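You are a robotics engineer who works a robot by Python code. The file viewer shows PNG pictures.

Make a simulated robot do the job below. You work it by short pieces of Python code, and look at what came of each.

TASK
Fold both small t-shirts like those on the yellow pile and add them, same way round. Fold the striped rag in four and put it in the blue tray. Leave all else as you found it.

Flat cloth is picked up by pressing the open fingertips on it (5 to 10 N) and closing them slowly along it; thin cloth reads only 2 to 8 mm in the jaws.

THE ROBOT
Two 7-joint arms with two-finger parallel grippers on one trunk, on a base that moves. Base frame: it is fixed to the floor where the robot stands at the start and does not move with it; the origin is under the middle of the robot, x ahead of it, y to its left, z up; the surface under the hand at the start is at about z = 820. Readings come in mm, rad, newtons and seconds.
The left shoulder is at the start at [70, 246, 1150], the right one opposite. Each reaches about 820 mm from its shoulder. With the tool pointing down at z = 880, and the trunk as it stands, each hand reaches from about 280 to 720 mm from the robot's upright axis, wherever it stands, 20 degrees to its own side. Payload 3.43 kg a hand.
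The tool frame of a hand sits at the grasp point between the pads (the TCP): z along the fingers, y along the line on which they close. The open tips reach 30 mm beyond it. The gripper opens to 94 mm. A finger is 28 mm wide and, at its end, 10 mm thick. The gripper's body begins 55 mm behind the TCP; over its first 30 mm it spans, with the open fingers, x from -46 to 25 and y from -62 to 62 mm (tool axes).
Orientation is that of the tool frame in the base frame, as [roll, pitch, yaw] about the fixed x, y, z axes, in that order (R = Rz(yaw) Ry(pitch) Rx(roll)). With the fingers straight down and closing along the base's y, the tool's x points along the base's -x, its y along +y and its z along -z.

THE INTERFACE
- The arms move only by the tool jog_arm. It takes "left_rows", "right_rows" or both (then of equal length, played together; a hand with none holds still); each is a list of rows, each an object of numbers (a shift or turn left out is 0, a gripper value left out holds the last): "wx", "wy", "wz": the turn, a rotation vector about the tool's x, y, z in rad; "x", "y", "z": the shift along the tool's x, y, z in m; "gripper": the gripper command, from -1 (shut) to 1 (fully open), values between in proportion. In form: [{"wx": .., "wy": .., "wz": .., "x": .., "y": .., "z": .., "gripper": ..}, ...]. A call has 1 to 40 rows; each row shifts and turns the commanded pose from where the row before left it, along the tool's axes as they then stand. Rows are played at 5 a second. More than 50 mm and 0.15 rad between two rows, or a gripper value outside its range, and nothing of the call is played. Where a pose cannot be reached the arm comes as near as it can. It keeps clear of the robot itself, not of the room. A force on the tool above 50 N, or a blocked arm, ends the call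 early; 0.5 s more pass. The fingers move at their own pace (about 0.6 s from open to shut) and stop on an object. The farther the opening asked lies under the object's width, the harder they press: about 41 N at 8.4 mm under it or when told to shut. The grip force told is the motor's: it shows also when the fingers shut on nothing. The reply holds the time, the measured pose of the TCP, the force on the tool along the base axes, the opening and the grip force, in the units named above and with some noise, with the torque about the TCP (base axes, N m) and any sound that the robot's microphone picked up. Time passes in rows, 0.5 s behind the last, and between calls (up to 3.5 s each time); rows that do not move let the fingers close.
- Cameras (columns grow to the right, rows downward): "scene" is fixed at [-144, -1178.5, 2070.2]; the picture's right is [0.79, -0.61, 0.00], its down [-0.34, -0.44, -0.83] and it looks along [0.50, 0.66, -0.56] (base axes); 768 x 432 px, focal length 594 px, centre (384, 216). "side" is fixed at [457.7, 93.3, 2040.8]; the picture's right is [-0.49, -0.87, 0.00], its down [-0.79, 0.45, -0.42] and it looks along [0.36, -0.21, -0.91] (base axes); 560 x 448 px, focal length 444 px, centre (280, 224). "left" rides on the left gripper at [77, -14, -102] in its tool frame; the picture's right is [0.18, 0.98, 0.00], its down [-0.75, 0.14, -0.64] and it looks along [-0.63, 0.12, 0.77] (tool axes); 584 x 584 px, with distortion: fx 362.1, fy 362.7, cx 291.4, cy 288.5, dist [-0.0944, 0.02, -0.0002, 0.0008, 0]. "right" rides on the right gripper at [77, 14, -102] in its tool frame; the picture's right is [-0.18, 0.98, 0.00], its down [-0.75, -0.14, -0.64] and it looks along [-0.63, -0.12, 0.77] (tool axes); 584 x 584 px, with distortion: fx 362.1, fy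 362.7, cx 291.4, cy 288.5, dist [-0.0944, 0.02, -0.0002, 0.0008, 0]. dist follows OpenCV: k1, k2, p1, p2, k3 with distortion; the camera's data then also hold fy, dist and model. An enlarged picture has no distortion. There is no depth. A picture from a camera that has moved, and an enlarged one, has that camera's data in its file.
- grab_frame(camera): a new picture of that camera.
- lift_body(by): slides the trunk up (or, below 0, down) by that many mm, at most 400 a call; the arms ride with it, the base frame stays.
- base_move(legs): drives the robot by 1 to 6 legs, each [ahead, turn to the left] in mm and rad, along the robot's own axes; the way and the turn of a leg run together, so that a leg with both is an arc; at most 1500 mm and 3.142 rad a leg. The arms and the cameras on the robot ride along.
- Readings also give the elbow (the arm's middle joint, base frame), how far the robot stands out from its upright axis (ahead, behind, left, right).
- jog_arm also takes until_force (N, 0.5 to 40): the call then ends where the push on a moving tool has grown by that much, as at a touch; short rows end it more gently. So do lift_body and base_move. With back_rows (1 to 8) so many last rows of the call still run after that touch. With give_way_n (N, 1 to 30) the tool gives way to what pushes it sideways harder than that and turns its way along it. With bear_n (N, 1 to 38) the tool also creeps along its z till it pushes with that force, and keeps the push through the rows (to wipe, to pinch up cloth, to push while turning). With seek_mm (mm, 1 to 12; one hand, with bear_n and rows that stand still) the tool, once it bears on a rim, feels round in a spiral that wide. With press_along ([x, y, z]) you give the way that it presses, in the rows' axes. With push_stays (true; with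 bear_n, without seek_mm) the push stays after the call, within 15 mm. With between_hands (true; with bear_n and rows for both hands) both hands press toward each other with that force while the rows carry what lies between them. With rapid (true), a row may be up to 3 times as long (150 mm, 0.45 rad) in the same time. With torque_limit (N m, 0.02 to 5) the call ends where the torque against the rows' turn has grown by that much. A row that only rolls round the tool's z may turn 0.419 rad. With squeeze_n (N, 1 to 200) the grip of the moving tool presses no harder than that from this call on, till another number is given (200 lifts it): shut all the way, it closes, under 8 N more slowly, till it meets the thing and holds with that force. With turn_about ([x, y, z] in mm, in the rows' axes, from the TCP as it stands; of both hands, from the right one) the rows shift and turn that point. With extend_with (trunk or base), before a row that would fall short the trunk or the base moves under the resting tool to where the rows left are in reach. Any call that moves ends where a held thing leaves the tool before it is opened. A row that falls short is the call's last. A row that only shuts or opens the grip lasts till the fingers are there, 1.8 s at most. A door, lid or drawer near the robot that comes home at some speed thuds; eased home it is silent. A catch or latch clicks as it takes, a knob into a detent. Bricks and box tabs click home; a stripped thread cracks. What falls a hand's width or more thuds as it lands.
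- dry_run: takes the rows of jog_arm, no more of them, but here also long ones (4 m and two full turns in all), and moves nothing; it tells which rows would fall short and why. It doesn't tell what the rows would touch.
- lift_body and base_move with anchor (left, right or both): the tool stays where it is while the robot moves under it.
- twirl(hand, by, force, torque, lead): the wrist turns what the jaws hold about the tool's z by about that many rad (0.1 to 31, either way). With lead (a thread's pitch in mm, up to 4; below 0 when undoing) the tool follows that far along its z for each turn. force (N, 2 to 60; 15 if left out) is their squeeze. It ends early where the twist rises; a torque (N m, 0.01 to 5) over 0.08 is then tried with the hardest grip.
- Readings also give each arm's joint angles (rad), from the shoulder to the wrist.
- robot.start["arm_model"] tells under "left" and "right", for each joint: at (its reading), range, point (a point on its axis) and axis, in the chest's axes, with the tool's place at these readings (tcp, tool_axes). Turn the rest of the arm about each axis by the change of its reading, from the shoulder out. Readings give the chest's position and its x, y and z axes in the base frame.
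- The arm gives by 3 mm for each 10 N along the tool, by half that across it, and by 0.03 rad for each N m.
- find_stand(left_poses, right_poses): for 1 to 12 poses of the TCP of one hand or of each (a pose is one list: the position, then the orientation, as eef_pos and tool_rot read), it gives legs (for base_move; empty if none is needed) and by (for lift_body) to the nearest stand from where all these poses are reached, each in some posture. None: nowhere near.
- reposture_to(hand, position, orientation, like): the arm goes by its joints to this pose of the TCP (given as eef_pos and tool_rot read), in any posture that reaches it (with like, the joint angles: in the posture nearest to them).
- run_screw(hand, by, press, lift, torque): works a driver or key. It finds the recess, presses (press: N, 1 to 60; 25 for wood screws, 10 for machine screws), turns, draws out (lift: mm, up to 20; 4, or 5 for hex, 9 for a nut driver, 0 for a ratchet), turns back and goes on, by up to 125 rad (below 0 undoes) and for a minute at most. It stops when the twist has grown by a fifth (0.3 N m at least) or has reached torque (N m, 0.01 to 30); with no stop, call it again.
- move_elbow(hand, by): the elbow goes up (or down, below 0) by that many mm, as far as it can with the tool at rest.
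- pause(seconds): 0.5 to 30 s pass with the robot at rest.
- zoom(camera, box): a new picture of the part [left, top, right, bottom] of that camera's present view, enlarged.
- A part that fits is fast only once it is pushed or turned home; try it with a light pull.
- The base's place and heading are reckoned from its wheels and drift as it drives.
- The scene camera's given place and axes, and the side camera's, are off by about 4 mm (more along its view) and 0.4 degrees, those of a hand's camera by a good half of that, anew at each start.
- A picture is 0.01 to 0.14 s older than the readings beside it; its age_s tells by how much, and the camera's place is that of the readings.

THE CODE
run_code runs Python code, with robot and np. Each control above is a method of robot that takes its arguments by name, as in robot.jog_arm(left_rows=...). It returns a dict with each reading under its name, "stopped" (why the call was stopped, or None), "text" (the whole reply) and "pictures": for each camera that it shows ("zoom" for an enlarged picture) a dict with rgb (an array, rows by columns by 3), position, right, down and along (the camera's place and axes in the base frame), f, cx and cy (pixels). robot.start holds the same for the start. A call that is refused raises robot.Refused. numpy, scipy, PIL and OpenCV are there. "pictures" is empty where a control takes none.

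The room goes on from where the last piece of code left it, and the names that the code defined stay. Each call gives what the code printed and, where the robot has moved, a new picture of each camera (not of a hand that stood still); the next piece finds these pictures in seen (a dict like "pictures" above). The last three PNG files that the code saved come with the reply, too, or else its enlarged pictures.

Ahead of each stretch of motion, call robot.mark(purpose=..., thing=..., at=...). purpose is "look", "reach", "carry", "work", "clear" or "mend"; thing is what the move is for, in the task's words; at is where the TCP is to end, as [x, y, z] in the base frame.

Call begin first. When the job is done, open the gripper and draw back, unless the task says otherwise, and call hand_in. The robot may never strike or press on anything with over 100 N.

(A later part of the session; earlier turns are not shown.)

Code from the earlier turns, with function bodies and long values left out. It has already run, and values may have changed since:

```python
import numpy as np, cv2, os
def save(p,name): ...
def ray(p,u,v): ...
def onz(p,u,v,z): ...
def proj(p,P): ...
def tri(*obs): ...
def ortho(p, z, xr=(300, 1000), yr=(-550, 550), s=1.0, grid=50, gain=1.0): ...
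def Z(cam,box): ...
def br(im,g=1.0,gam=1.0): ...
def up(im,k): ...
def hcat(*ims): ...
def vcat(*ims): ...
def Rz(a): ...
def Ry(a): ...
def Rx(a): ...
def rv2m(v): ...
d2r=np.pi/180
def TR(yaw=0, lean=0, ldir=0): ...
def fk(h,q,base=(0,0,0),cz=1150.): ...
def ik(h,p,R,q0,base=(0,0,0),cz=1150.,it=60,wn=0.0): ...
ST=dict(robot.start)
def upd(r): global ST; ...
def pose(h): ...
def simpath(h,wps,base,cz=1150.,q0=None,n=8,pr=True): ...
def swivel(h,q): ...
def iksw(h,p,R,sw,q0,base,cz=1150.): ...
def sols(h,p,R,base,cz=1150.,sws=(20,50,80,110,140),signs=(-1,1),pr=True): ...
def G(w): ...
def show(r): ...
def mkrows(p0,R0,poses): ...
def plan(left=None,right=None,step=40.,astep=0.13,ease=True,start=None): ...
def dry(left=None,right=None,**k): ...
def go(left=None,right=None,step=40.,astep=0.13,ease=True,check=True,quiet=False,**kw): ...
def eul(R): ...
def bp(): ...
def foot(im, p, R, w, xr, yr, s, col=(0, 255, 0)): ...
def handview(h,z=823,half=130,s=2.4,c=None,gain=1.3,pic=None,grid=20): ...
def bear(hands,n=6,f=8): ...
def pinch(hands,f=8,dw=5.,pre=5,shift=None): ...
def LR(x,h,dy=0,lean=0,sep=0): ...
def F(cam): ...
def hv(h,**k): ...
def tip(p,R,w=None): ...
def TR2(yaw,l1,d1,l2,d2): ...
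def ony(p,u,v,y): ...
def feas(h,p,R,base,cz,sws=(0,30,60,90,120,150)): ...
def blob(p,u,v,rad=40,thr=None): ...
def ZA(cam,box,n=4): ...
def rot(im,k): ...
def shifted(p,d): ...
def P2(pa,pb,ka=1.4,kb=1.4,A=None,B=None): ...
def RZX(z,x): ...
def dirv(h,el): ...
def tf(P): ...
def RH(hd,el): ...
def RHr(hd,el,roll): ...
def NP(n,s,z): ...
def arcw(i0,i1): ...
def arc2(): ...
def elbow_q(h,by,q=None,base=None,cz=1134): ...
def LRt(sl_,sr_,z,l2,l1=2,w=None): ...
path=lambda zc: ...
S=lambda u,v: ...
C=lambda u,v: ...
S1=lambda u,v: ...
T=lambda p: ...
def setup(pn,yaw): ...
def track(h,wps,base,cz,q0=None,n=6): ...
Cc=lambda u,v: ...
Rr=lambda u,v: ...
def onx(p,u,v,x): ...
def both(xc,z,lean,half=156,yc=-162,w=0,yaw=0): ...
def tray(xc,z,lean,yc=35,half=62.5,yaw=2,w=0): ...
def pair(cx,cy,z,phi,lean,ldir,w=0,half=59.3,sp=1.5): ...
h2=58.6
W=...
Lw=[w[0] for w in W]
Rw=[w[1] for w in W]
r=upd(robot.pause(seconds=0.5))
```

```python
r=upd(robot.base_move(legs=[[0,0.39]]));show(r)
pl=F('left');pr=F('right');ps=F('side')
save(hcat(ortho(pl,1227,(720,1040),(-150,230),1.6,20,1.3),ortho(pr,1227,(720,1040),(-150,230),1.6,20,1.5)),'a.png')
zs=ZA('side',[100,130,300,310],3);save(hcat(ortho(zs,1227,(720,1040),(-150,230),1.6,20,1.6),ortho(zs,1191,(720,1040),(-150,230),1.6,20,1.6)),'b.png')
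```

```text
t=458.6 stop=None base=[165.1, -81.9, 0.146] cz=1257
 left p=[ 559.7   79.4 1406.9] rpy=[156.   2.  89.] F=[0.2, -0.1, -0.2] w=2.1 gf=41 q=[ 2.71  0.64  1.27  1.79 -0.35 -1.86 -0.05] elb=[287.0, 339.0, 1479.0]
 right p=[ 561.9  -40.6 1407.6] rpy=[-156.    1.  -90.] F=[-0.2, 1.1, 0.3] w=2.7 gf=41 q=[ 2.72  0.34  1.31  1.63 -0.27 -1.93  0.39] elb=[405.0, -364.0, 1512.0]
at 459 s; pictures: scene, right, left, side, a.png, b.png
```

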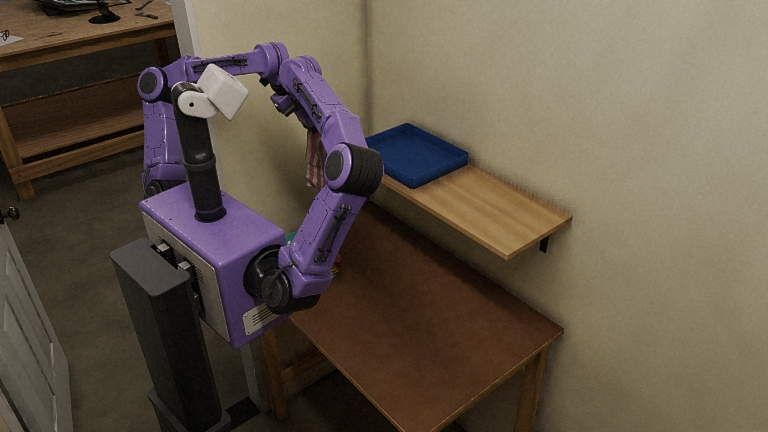

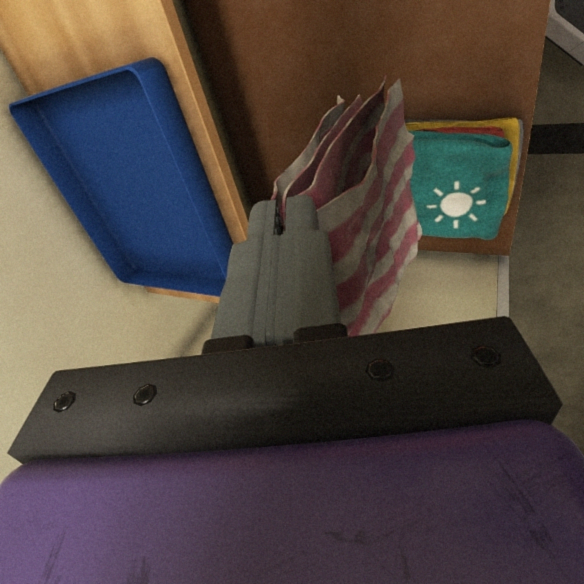

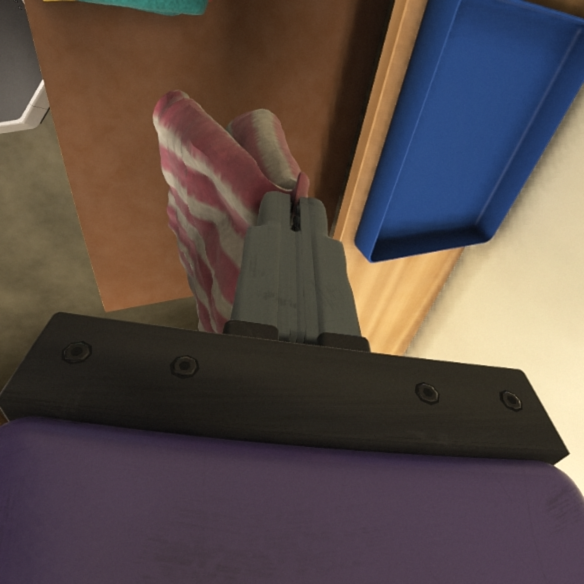

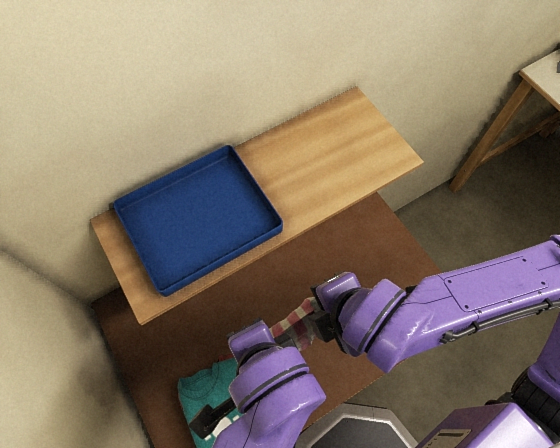

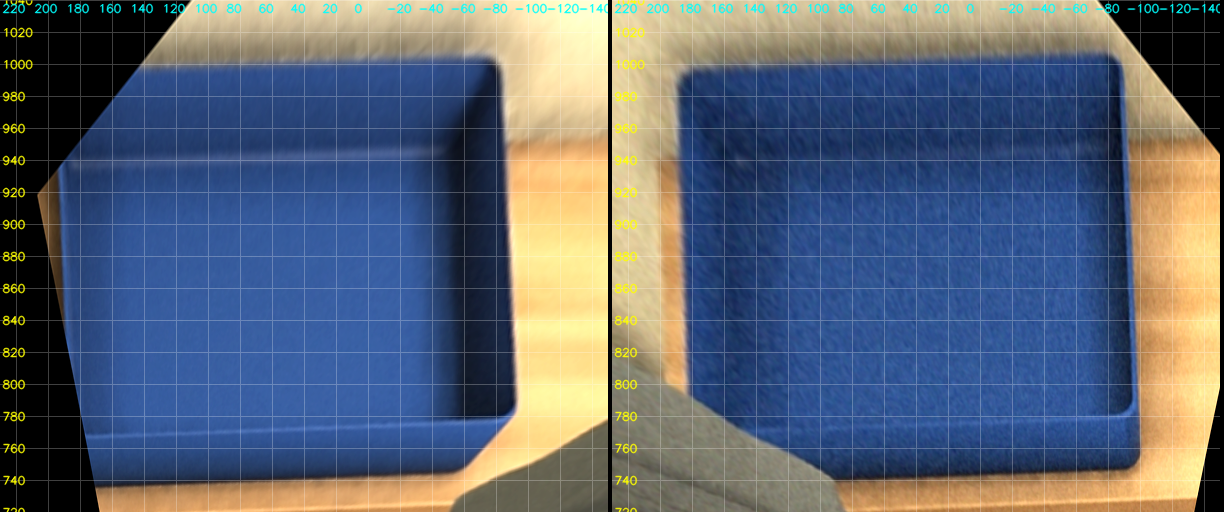

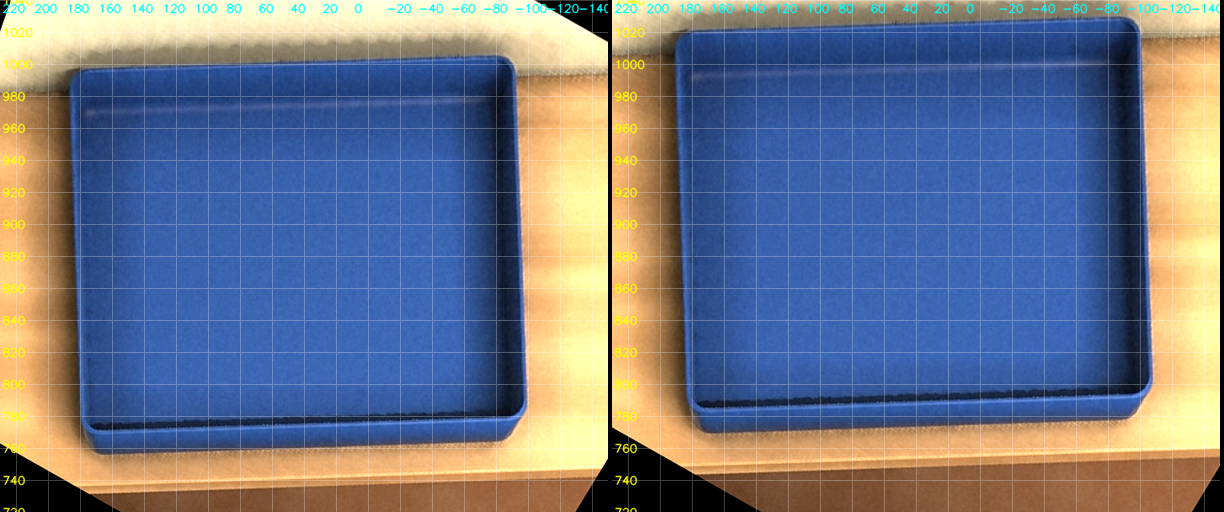

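```python
h2=58.2
W=[pair(690,36,1402,90,36,0,half=h2),pair(820,45,1403,92,50,2,half=h2),pair(915,48,1388,92,58,2,half=h2),pair(950,49,1368,92,61,2,half=h2)]
Lw=[w[0] for w in W];Rw=[w[1] for w in W]
cl=track('left',[w[:2] for w in Lw],bp(),1258);print(cl)
W3=[pair(965,50,1352,92,62,2,half=h2),pair(930,48,1338,92,60,2,half=h2),pair(862,46,1296,92,57,2,half=h2),pair(828,45,1238,92,55,2,half=h2)]
print(dry(left=Lw+[w[0] for w in W3],right=Rw+[w[1] for w in W3]))
if cl[0]>85:
    r=go(left=Lw,right=Rw,step=20,astep=0.07)
    save(hcat(br(F('left'),1.4,.8),br(F('right'),1.6,.8)),'a.png')
    save(br(Z('scene',[370,60,480,190]),1.5,.8),'b.png')
```

```text
(np.float64(85.2171403869832), array([ 361.,  308., 1457.]))
dry(16 rows): every row is in reach
True
dry(20 rows): every row is in reach
t=463.5 stop=None base=[165.1, -81.9, 0.146] cz=1256
 left p=[ 921.7  106.  1382.5] rpy=[119.   1.  91.] F=[0.5, 1.2, -0.1] w=2.1 gf=41 q=[ 2.09  0.14  1.23  0.77 -1.31 -0.97 -0.68] elb=[451.0, 223.0, 1393.0]
 right p=[ 926.   -11.5 1382.6] rpy=[-119.    1.  -87.] F=[0.3, 0.5, 1.1] w=2.7 gf=41 q=[ 2.11 -0.04  1.16  0.66 -1.36 -1.17 -0.34] elb=[517.0, -239.0, 1396.0]
left joints allow a turn about the tool's z of: [2.269, -3.84]
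right joints allow a turn about the tool's z of: [3.316, -2.618]
at 464 s; pictures: scene, right, left, side, a.png, b.png
```

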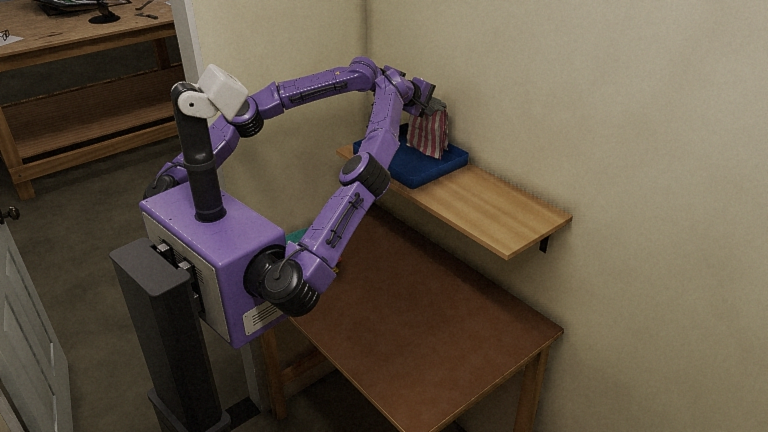

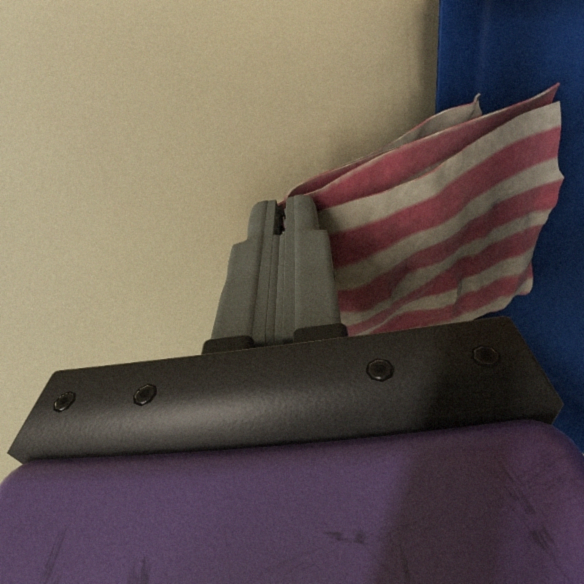

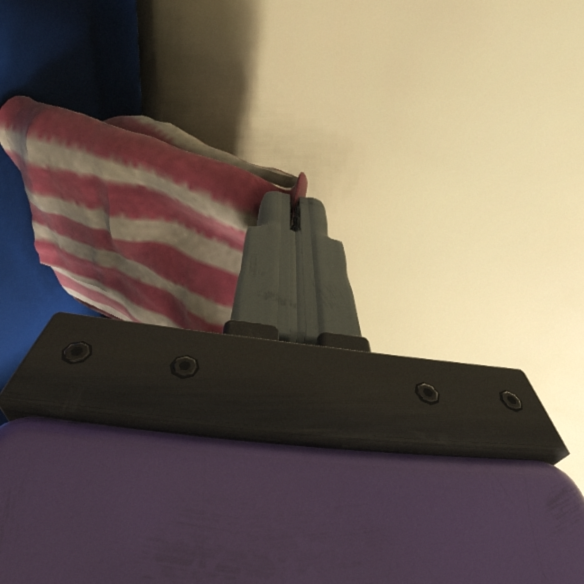

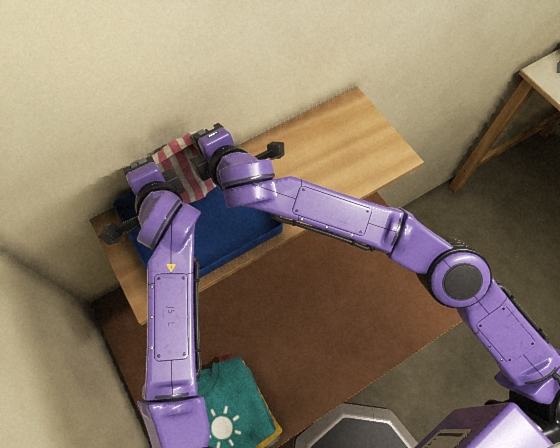

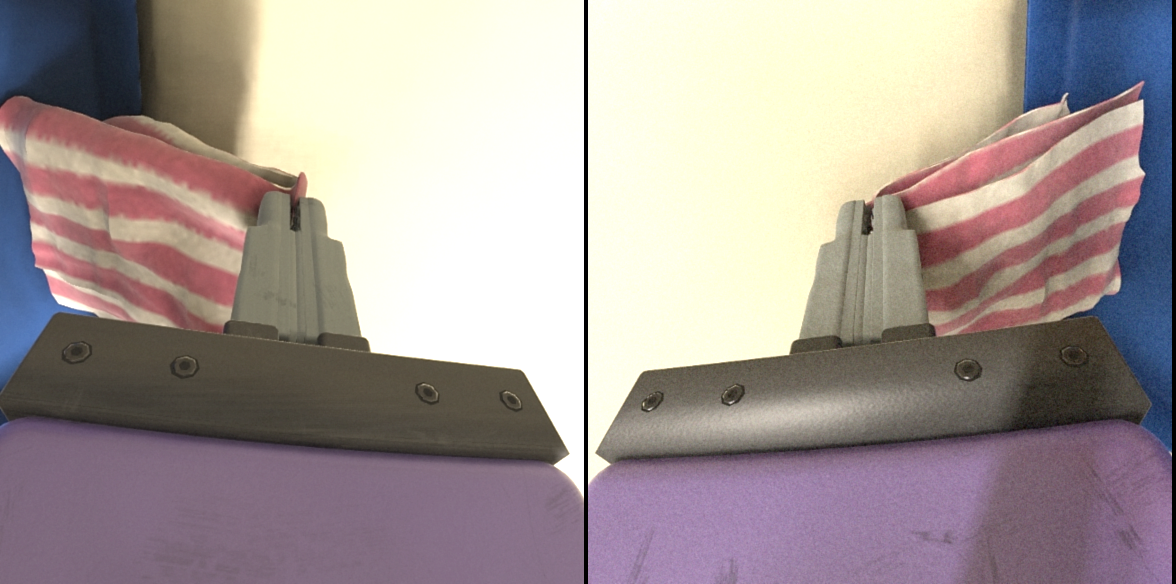

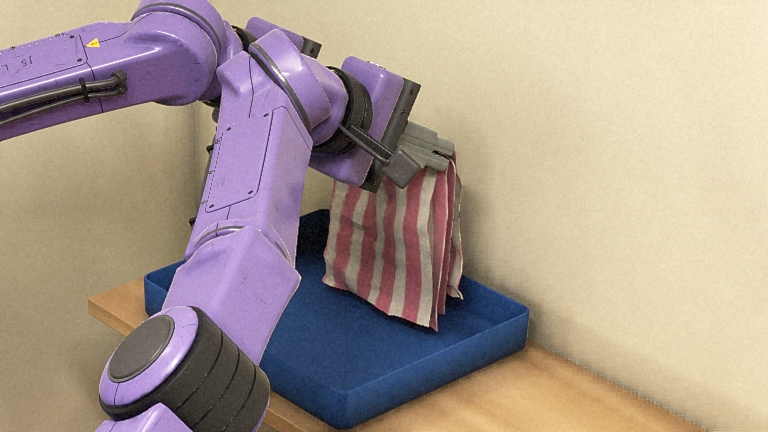

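```python
c=Z('scene',[395,85,465,170]);pr=F('right');pl=F('left')
save(hcat(br(c,1.5,.8),br(Z('right',[420,50,584,214]),1.6,.8)),'a.png')
c0=Z('scene',[370,60,480,190])
for nm,s_,p_,q_ in [('R near',(437,331),pr,(557,83)),('R far',(462,299),pr,(479,94)),('L near',(322,280),pl,(8,102))]:
    print(nm,tri((c0,s_[0]-12,s_[1]-2),(p_,*q_)))
print([onz(pl,*uv,1212).round() for uv in[(8,102),(0,140),(28,190),(38,262),(110,120),(135,117)]])
print([onz(pr,*uv,1212).round() for uv in[(557,83),(560,103),(563,178),(533,240),(532,290),(479,94)]])
```

```text
R near (array([ 940.3,  -32.3, 1212.1]), [0.1, 0.1])
R far (array([ 973. ,  -26.3, 1231. ]), [1.2, 1.2])
L near (array([ 928.6,  118.2, 1205.8]), [0.1, 0.1])
[array([ 926.,  120., 1212.]), array([ 917.,  103., 1212.]), array([ 925.,   72., 1212.]), array([ 919.,   23., 1212.]), array([ 986.,  101., 1212.]), array([1007.,  100., 1212.])]
[array([ 940.,  -32., 1212.]), array([ 936.,  -23., 1212.]), array([ 923.,   14., 1212.]), array([ 928.,   60., 1212.]), array([ 917.,   97., 1212.]), array([ 986.,  -19., 1212.])]
at 465 s; pictures: a.png
```

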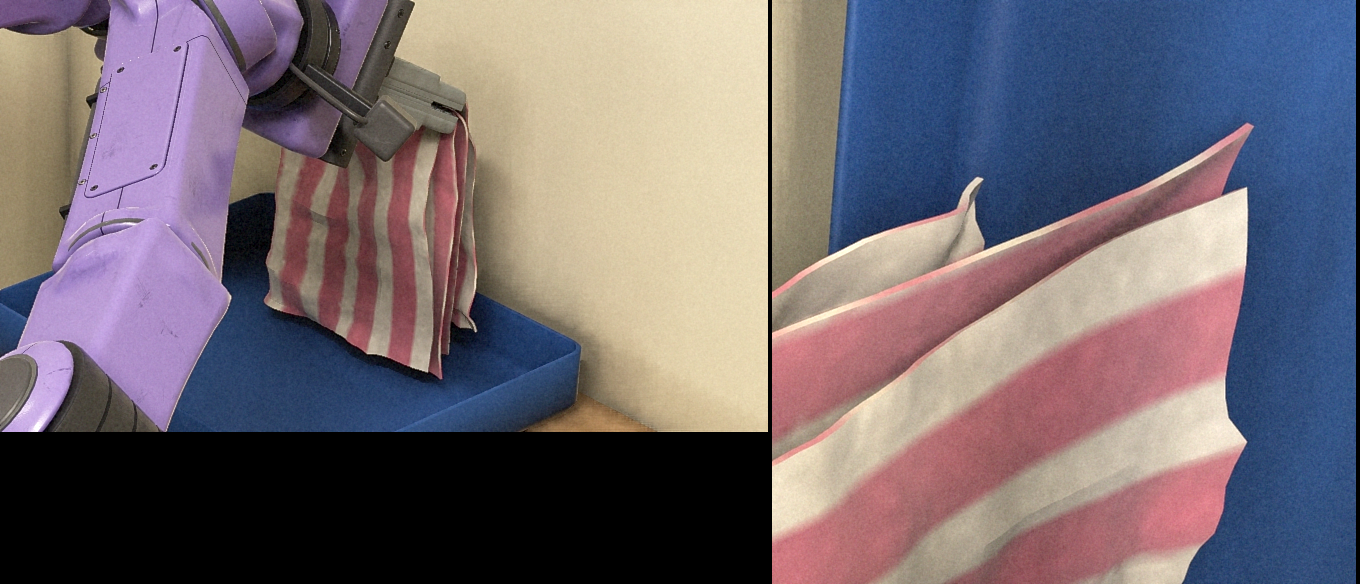

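```python
W=[pair(972,48,1363,92,70,2,half=h2),pair(984,48,1359,92,76,2,half=h2)]
W3=[pair(972,48,1346,92,75,2,half=h2),pair(948,47,1329,92,72,2,half=h2),pair(882,46,1270,92,64,2,half=h2),pair(848,45,1246,92,59,2,half=h2),pair(827,44,1239,92,56,2,half=h2)]
ok=dry(left=[w[0] for w in W+W3],right=[w[1] for w in W+W3]);print(track('left',[w[0][:2] for w in W+W3],bp(),1257))
if ok:
    r=go(left=[w[0] for w in W],right=[w[1] for w in W],step=8,astep=0.05)
    c=Z('scene',[395,85,475,170]);pr=F('right');pl=F('left')
    save(hcat(br(pl,1.4,.8),br(pr,1.6,.8)),'a.png');save(br(c,1.5,.8),'b.png')
```

```text
dry(8 rows): every row is in reach
(np.float64(68.38383374875117), array([ 389.,  313., 1426.]))
dry(7 rows): every row is in reach
t=466.7 stop=None base=[165.1, -81.9, 0.146] cz=1258
 left p=[ 953.   106.4 1365.8] rpy=[104.   1.  90.] F=[1.3, 1.2, -0.2] w=2.1 gf=41 q=[ 2.06  0.14  1.09  0.85 -1.78 -0.62 -0.37] elb=[457.0, 228.0, 1381.0]
 right p=[ 957.1  -11.6 1365.6] rpy=[-104.    0.  -87.] F=[1.1, 0.7, 1.3] w=2.7 gf=41 q=[ 2.09 -0.01  0.99  0.79 -1.78 -0.9  -0.03] elb=[524.0, -248.0, 1388.0]
left joints allow a turn about the tool's z of: [2.618, -3.491]
right joints allow a turn about the tool's z of: [3.142, -2.967]
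at 467 s; pictures: scene, right, left, side, a.png, b.png
```

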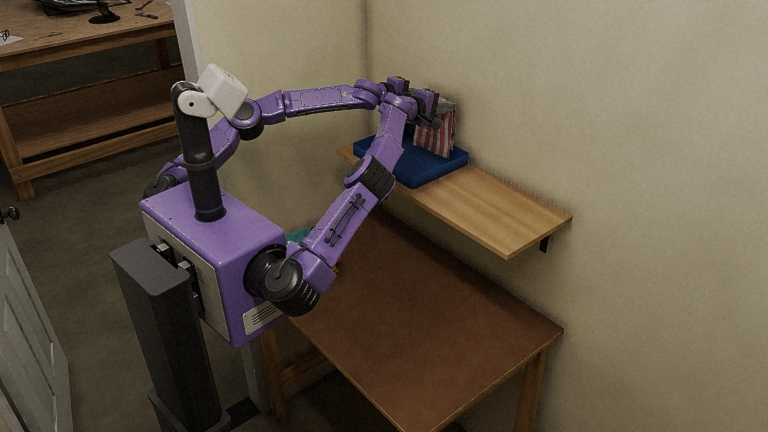

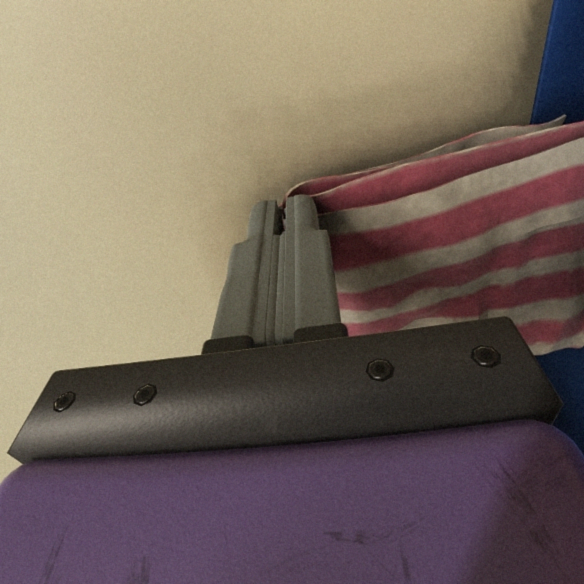

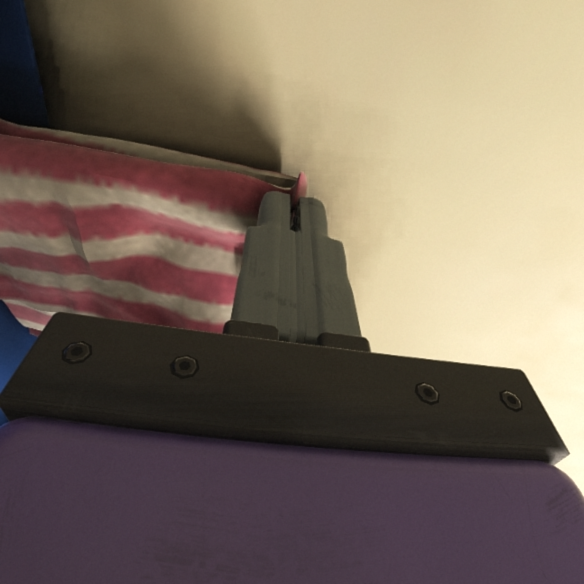

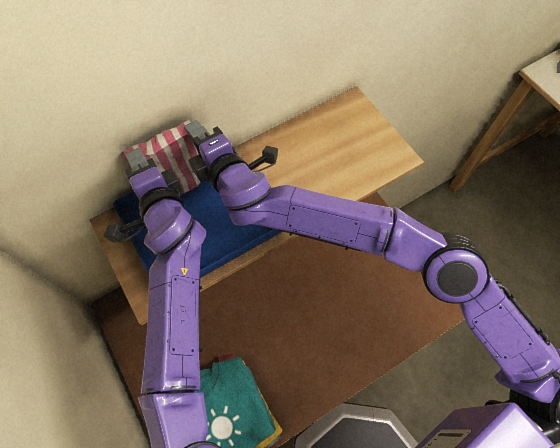

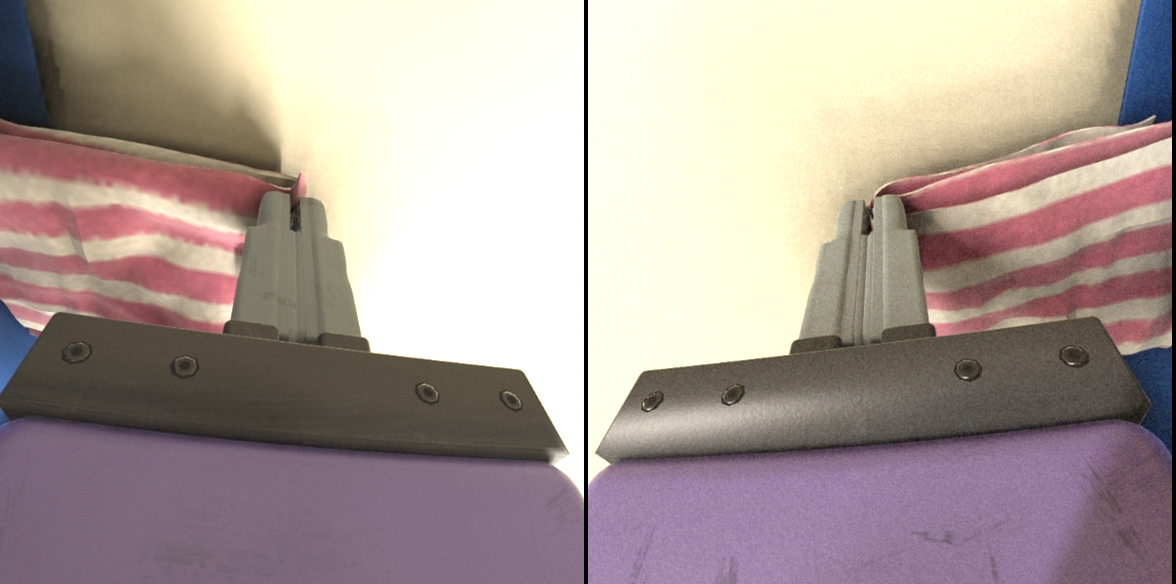

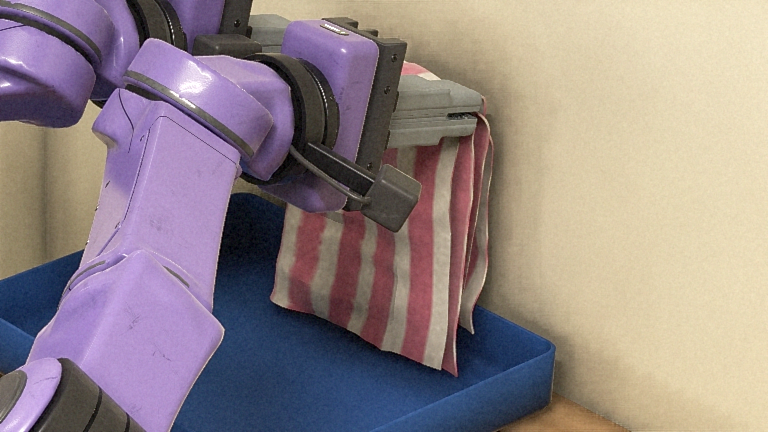

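```python
W4=[pair(806,43,1245,92,54,2,14,half=h2),pair(785,43,1265,92,48,2,14,half=h2)]
for by in (0.1,12,22):
    q=elbow_q('left',by,cz=1258);print(by,track('left',[w[0][:2] for w in W3+W4],bp(),1258,q0=q))
    simpath('left',[w[0][:2] for w in (W3+W4)[1::2]+W4[-1:]],bp(),1258,q0=q)
```

```text
0.1 (np.float64(62.86953733925927), array([ 380.,  323., 1428.]))
left [ 917.4  105.  1338.3] q [ 2.14  0.26  1.04  1.12 -1.83 -0.7  -0.19] err 0/0.00 worst 0 elbow [ 438.  258. 1399.] wrist [ 737.  104. 1397.]
left [ 820.3  103.1 1261.4] q [ 2.26  0.46  0.98  1.62 -1.74 -0.89 -0.01] err 0/0.00 worst 0 elbow [ 400.  310. 1416.] wrist [ 657.  102. 1359.]
left [ 779.7  101.1 1262.6] q [ 2.33  0.52  0.99  1.74 -1.6  -0.98 -0.03] err 0/0.00 worst 0 elbow [ 380.  323. 1428.] wrist [ 626.  101. 1374.]
left [ 760.7  101.2 1285.1] q [ 2.38  0.53  1.03  1.72 -1.34 -1.08 -0.16] err 0/0.00 worst 0 elbow [ 370.  324. 1438.] wrist [ 619.  101. 1412.]
12 (np.float64(84.50454406201229), array([ 372.,  302., 1452.]))
left [ 917.4  105.  1338.3] q [ 2.21  0.21  0.89  1.12 -1.77 -0.62 -0.15] err 0/0.00 worst 0 elbow [ 433.  245. 1414.] wrist [ 737.  104. 1397.]
left [ 820.3  103.1 1261.4] q [ 2.36  0.39  0.84  1.62 -1.71 -0.78  0.02] err 0/0.00 worst 0 elbow [ 392.  291. 1440.] wrist [ 657.  102. 1359.]
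left [ 779.7  101.1 1262.6] q [ 2.44  0.45  0.85  1.74 -1.55 -0.85 -0.03] err 0/0.00 worst 0 elbow [ 370.  304. 1453.] wrist [ 626.  101. 1374.]
left [ 760.7  101.2 1285.1] q [ 2.48  0.47  0.9   1.72 -1.28 -0.97 -0.19] err 0/0.00 worst 0 elbow [ 359.  308. 1459.] wrist [ 619.  101. 1412.]
22 (np.float64(110.78288760748602), array([ 348.,  286., 1480.]))
left [ 917.4  105.  1338.3] q [ 2.28  0.14  0.74  1.12 -1.69 -0.52 -0.12] err 0/0.00 worst 0 elbow [ 426.  227. 1430.] wrist [ 737.  104. 1397.]
left [ 820.3  103.1 1261.4] q [ 2.46  0.29  0.69  1.62 -1.66 -0.64  0.04] err 0/0.00 worst 0 elbow [ 382.  265. 1464.] wrist [ 657.  102. 1359.]
left [ 779.7  101.1 1262.6] q [ 2.55  0.35  0.7   1.74 -1.49 -0.71 -0.04] err 0/0.00 worst 0 elbow [ 359.  276. 1477.] wrist [ 626.  101. 1374.]
left [ 760.7  101.2 1285.1] q [ 2.58  0.39  0.77  1.72 -1.21 -0.85 -0.24] err 0/0.00 worst 0 elbow [ 348.  287. 1480.] wrist [ 619.  101. 1412.]
at 467 s; pictures: none, as the robot has not moved
```

```python
r=upd(robot.move_elbow(hand='left',by=20));show(r)
r=go(left=[w[0] for w in W3],right=[w[1] for w in W3],step=12,astep=0.06)
zs=ZA('side',[100,130,300,310],3);save(hcat(ortho(zs,1197,(720,1040),(-150,230),2,20,1.5),br(Z('scene',[345,105,475,200]),1.5,.8)),'b.png')
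save(hcat(br(F('left'),1.4,.8),br(F('right'),1.6,.8)),'a.png')
```

```text
t=467.7 stop=None base=[165.1, -81.9, 0.146] cz=1257
 left p=[ 952.7  106.  1366. ] rpy=[104.   1.  90.] F=[0.6, 2.0, 0.4] w=2.1 gf=41 q=[ 2.12  0.1   0.92  0.85 -1.68 -0.54 -0.35] elb=[452.0, 218.0, 1394.0]
 right p=[ 956.9  -12.3 1366. ] rpy=[-104.    0.  -87.] F=[1.4, 1.0, 1.4] w=2.7 gf=41 q=[ 2.1  -0.01  0.99  0.79 -1.78 -0.9  -0.03] elb=[524.0, -248.0, 1388.0]
dry(17 rows): every row is in reach
t=471.8 stop=None base=[165.1, -81.9, 0.146] cz=1257
 left p=[ 800.5  102.  1255.9] rpy=[124.   1.  91.] F=[1.5, 1.0, 0.6] w=2.1 gf=41 q=[ 2.44  0.37  0.78  1.69 -1.61 -0.76  0.01] elb=[379.0, 286.0, 1456.0]
 right p=[ 805.4  -15.  1254.8] rpy=[-123.    1.  -87.] F=[0.7, 0.5, 1.3] w=2.7 gf=41 q=[ 2.32  0.2   0.97  1.57 -1.53 -1.19  0.36] elb=[498.0, -315.0, 1441.0]
left joints allow a turn about the tool's z of: [2.967, -2.967]
right joints allow a turn about the tool's z of: [2.618, -3.316]
at 472 s; pictures: scene, right, left, side, b.png, a.png
```

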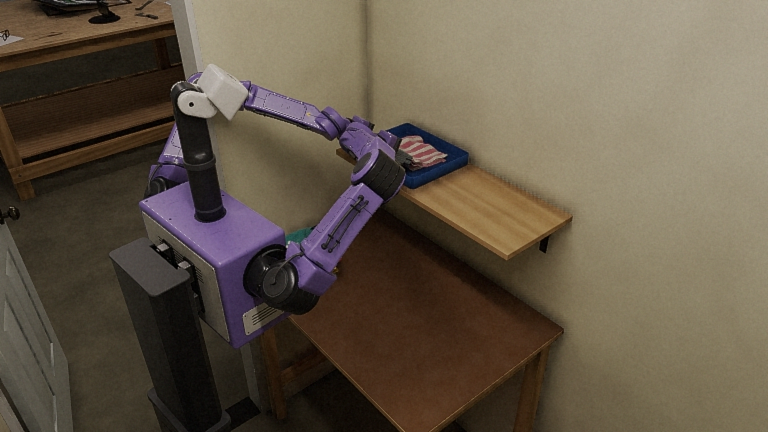

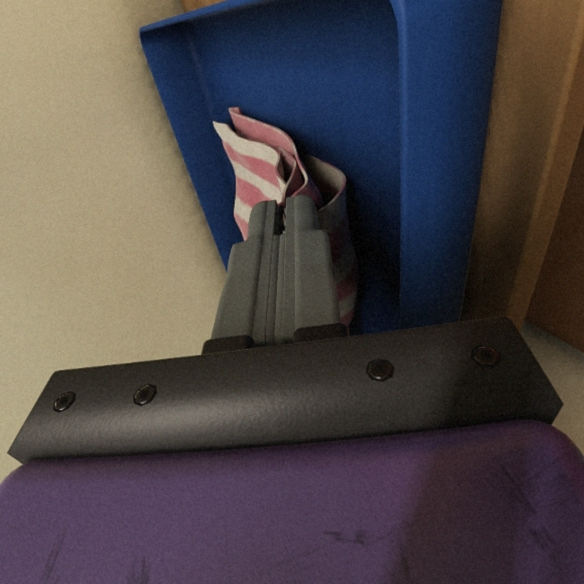

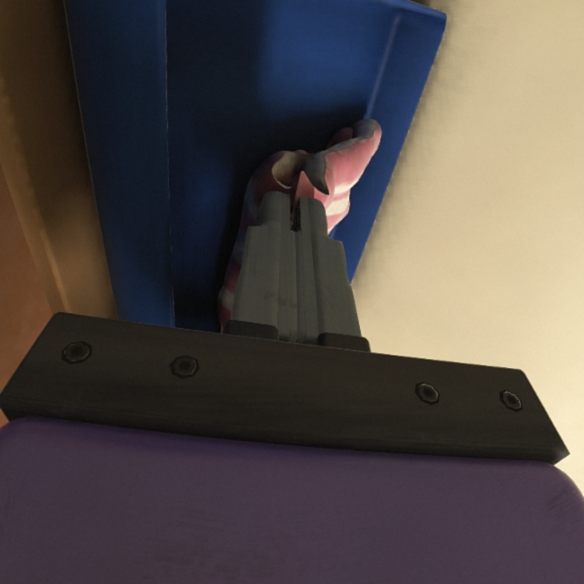

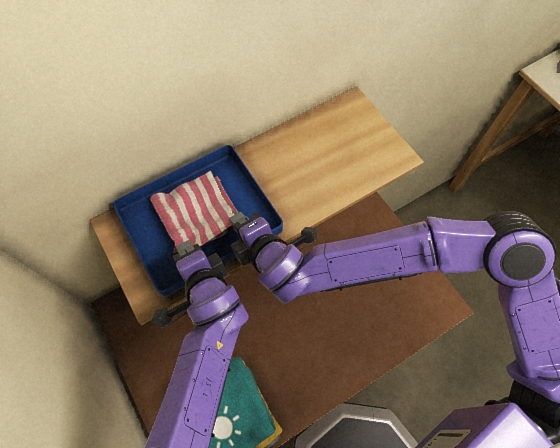

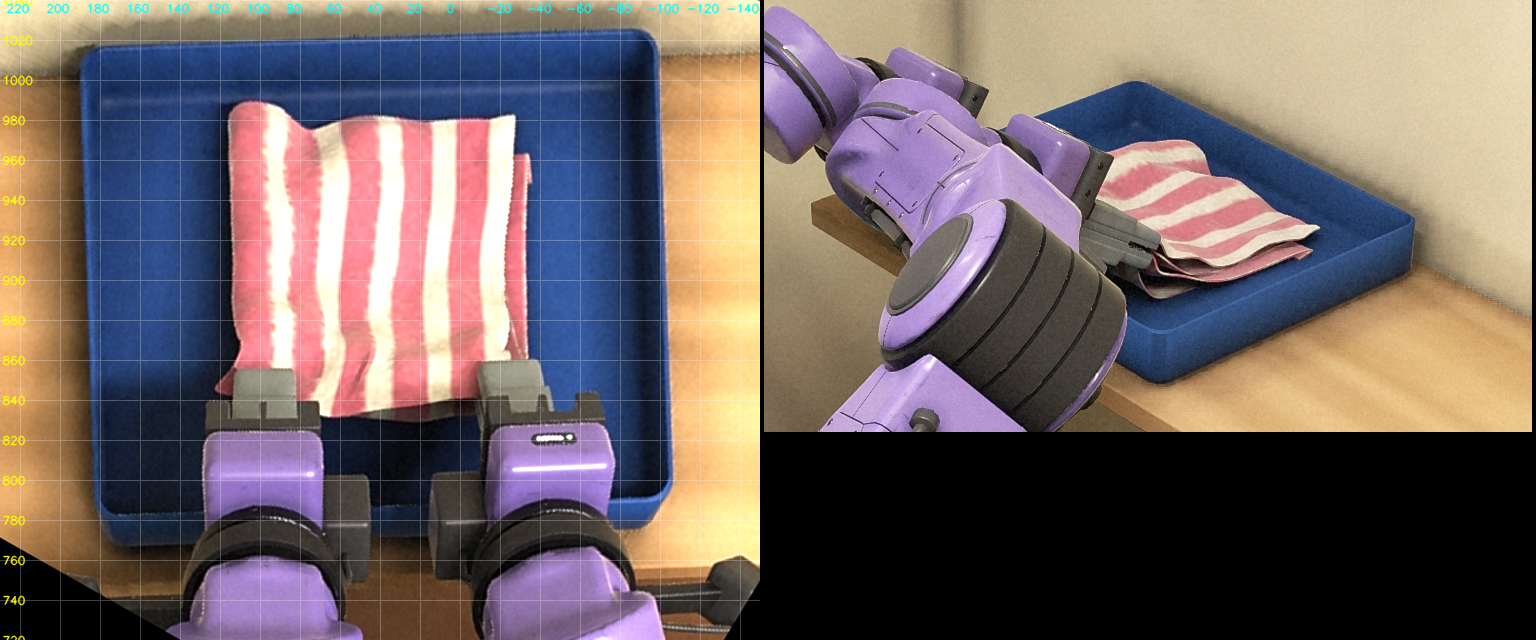

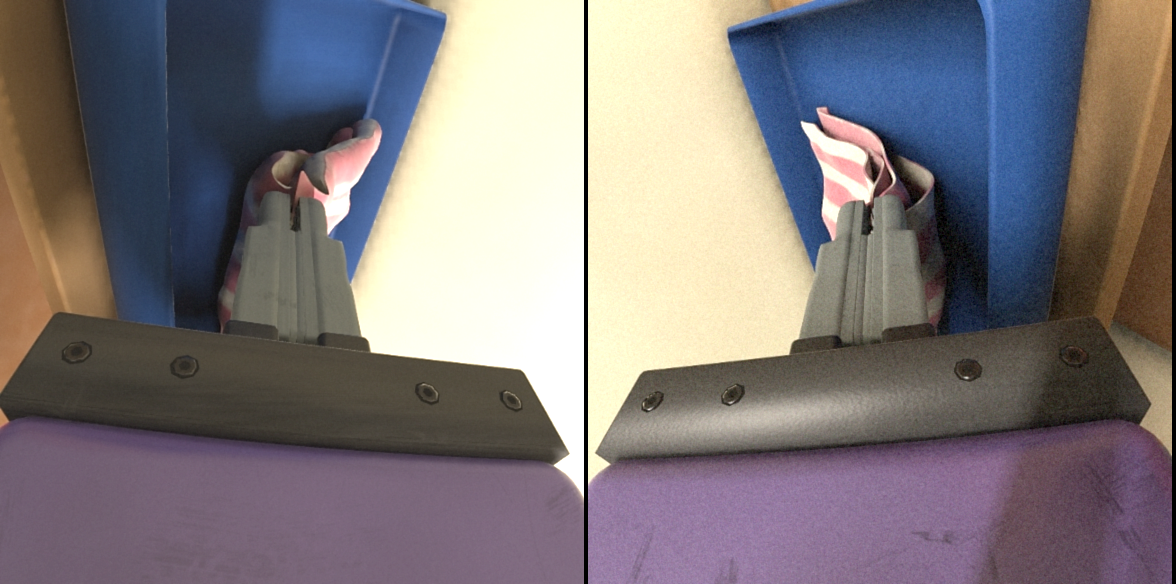

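```python
import inspect
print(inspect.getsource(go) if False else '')
print(pose('left')); print(pose('right'))
print(W4)
p=ZA('side',[100,130,300,310],3)
im=ortho(p,1197,(720,1040),(-150,230),2,20,1.5)
save(im,'a.png') if True else None
```

```text
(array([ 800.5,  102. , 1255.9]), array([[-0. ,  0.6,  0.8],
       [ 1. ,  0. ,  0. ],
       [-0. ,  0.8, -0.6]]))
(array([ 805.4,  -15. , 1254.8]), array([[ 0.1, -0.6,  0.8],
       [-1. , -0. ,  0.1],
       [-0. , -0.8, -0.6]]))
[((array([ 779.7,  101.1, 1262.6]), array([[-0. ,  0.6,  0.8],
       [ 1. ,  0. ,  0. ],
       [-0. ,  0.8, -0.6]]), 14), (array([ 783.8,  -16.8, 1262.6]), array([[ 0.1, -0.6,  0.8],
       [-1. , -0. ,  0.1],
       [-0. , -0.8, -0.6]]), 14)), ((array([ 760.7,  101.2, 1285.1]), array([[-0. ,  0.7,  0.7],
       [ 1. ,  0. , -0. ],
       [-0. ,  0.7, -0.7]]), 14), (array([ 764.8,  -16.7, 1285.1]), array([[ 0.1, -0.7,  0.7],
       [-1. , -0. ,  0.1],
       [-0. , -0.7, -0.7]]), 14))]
at 472 s; pictures: a.png
```

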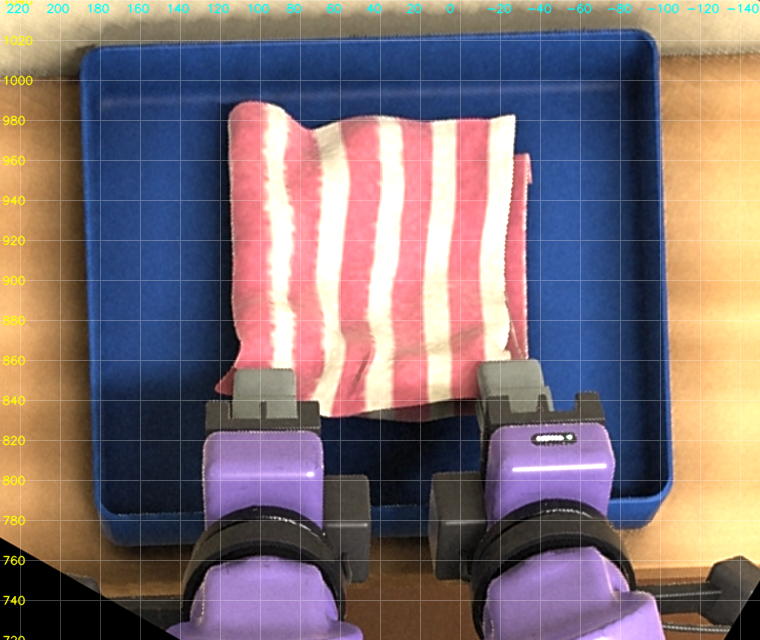

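```python
s=ZA('scene',[345,105,475,200],3)
save(br(s,1.3,0.9),'a.png')
l=F('left'); r_=F('right')
save(hcat(br(l,1.2,0.9),br(r_,1.2,0.9)),'b.png')
WW=[pair(827,44,1239,92,56,2,14,half=h2)]+W4
print(dry(left=[w[0] for w in WW],right=[w[1] for w in WW]))
```

```text
dry(2 rows): every row is in reach
True
at 472 s; pictures: scene, side, a.png, b.png
```

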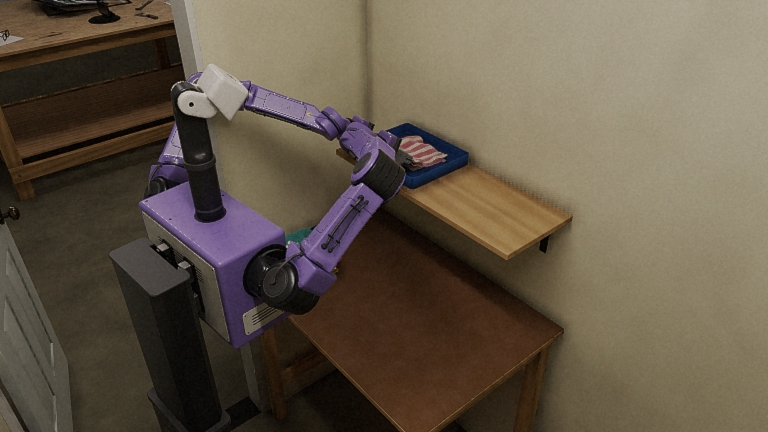

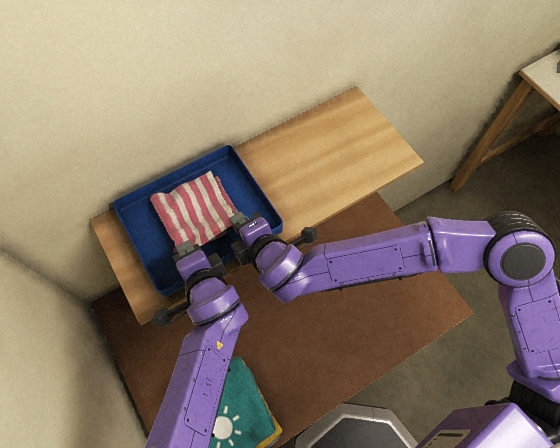

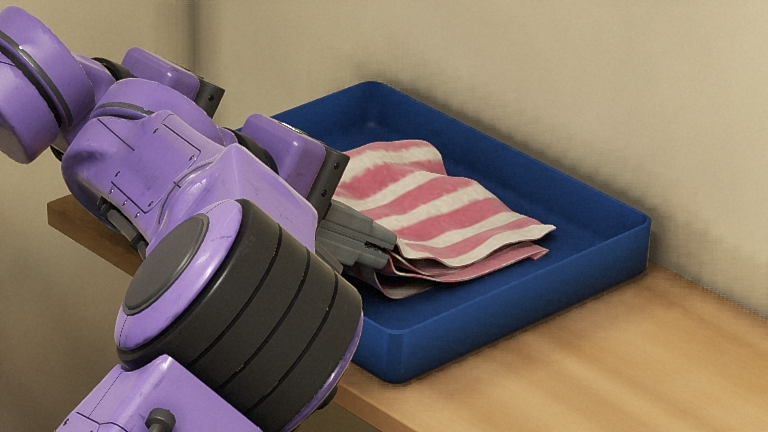

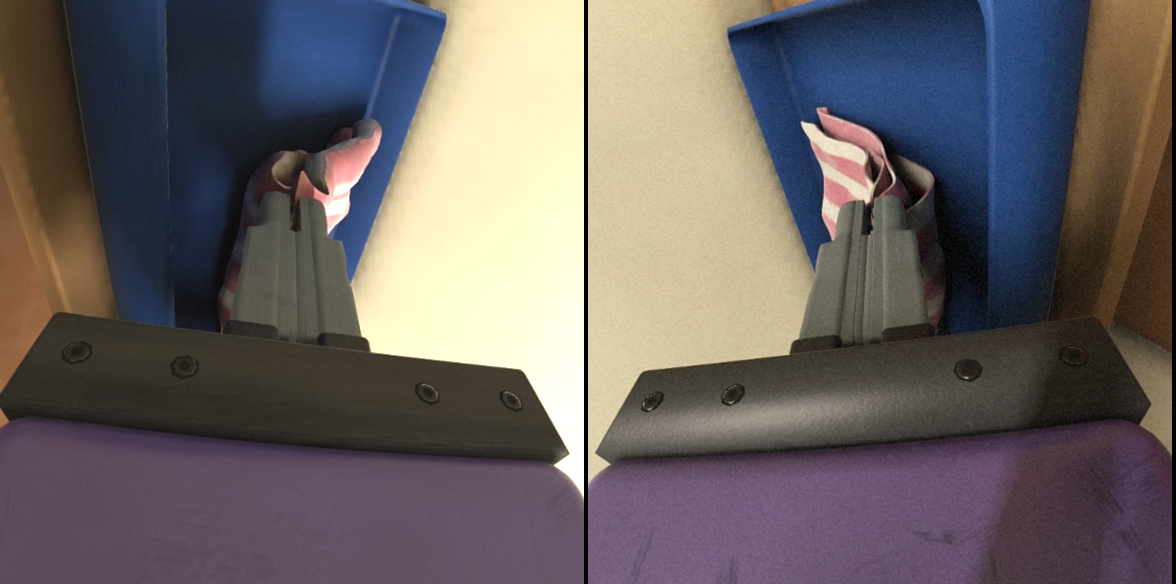

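```python
robot.mark(purpose='clear',thing='striped rag',at=[762,43,1285])
r=go(left=[w[0] for w in WW],right=[w[1] for w in WW])
p=ZA('side',[100,130,300,310],3)
im=ortho(p,1197,(720,1040),(-150,230),2,20,1.5)
save(im,'a.png')
s=ZA('scene',[345,105,475,200],3)
save(br(s,1.3,0.9),'b.png')
```

```text
dry(2 rows): every row is in reach
t=473.1 stop=None base=[165.1, -81.9, 0.146] cz=1257
 left p=[ 760.   100.8 1285.3] rpy=[132.   1.  91.] F=[0.7, 1.5, -0.3] w=14.1 gf=0 q=[ 2.53  0.44  0.85  1.72 -1.25 -0.92 -0.2 ] elb=[354.0, 300.0, 1468.0]
 right p=[ 763.8  -16.8 1285.5] rpy=[-132.    1.  -87.] F=[0.5, -0.4, 1.1] w=13.7 gf=0 q=[ 2.38  0.25  1.07  1.59 -1.24 -1.32  0.24] elb=[485.0, -330.0, 1456.0]
left joints allow a turn about the tool's z of: [2.793, -4.538]
right joints allow a turn about the tool's z of: [3.316, -3.316]
at 473 s; pictures: scene, right, left, side, a.png, b.png
```

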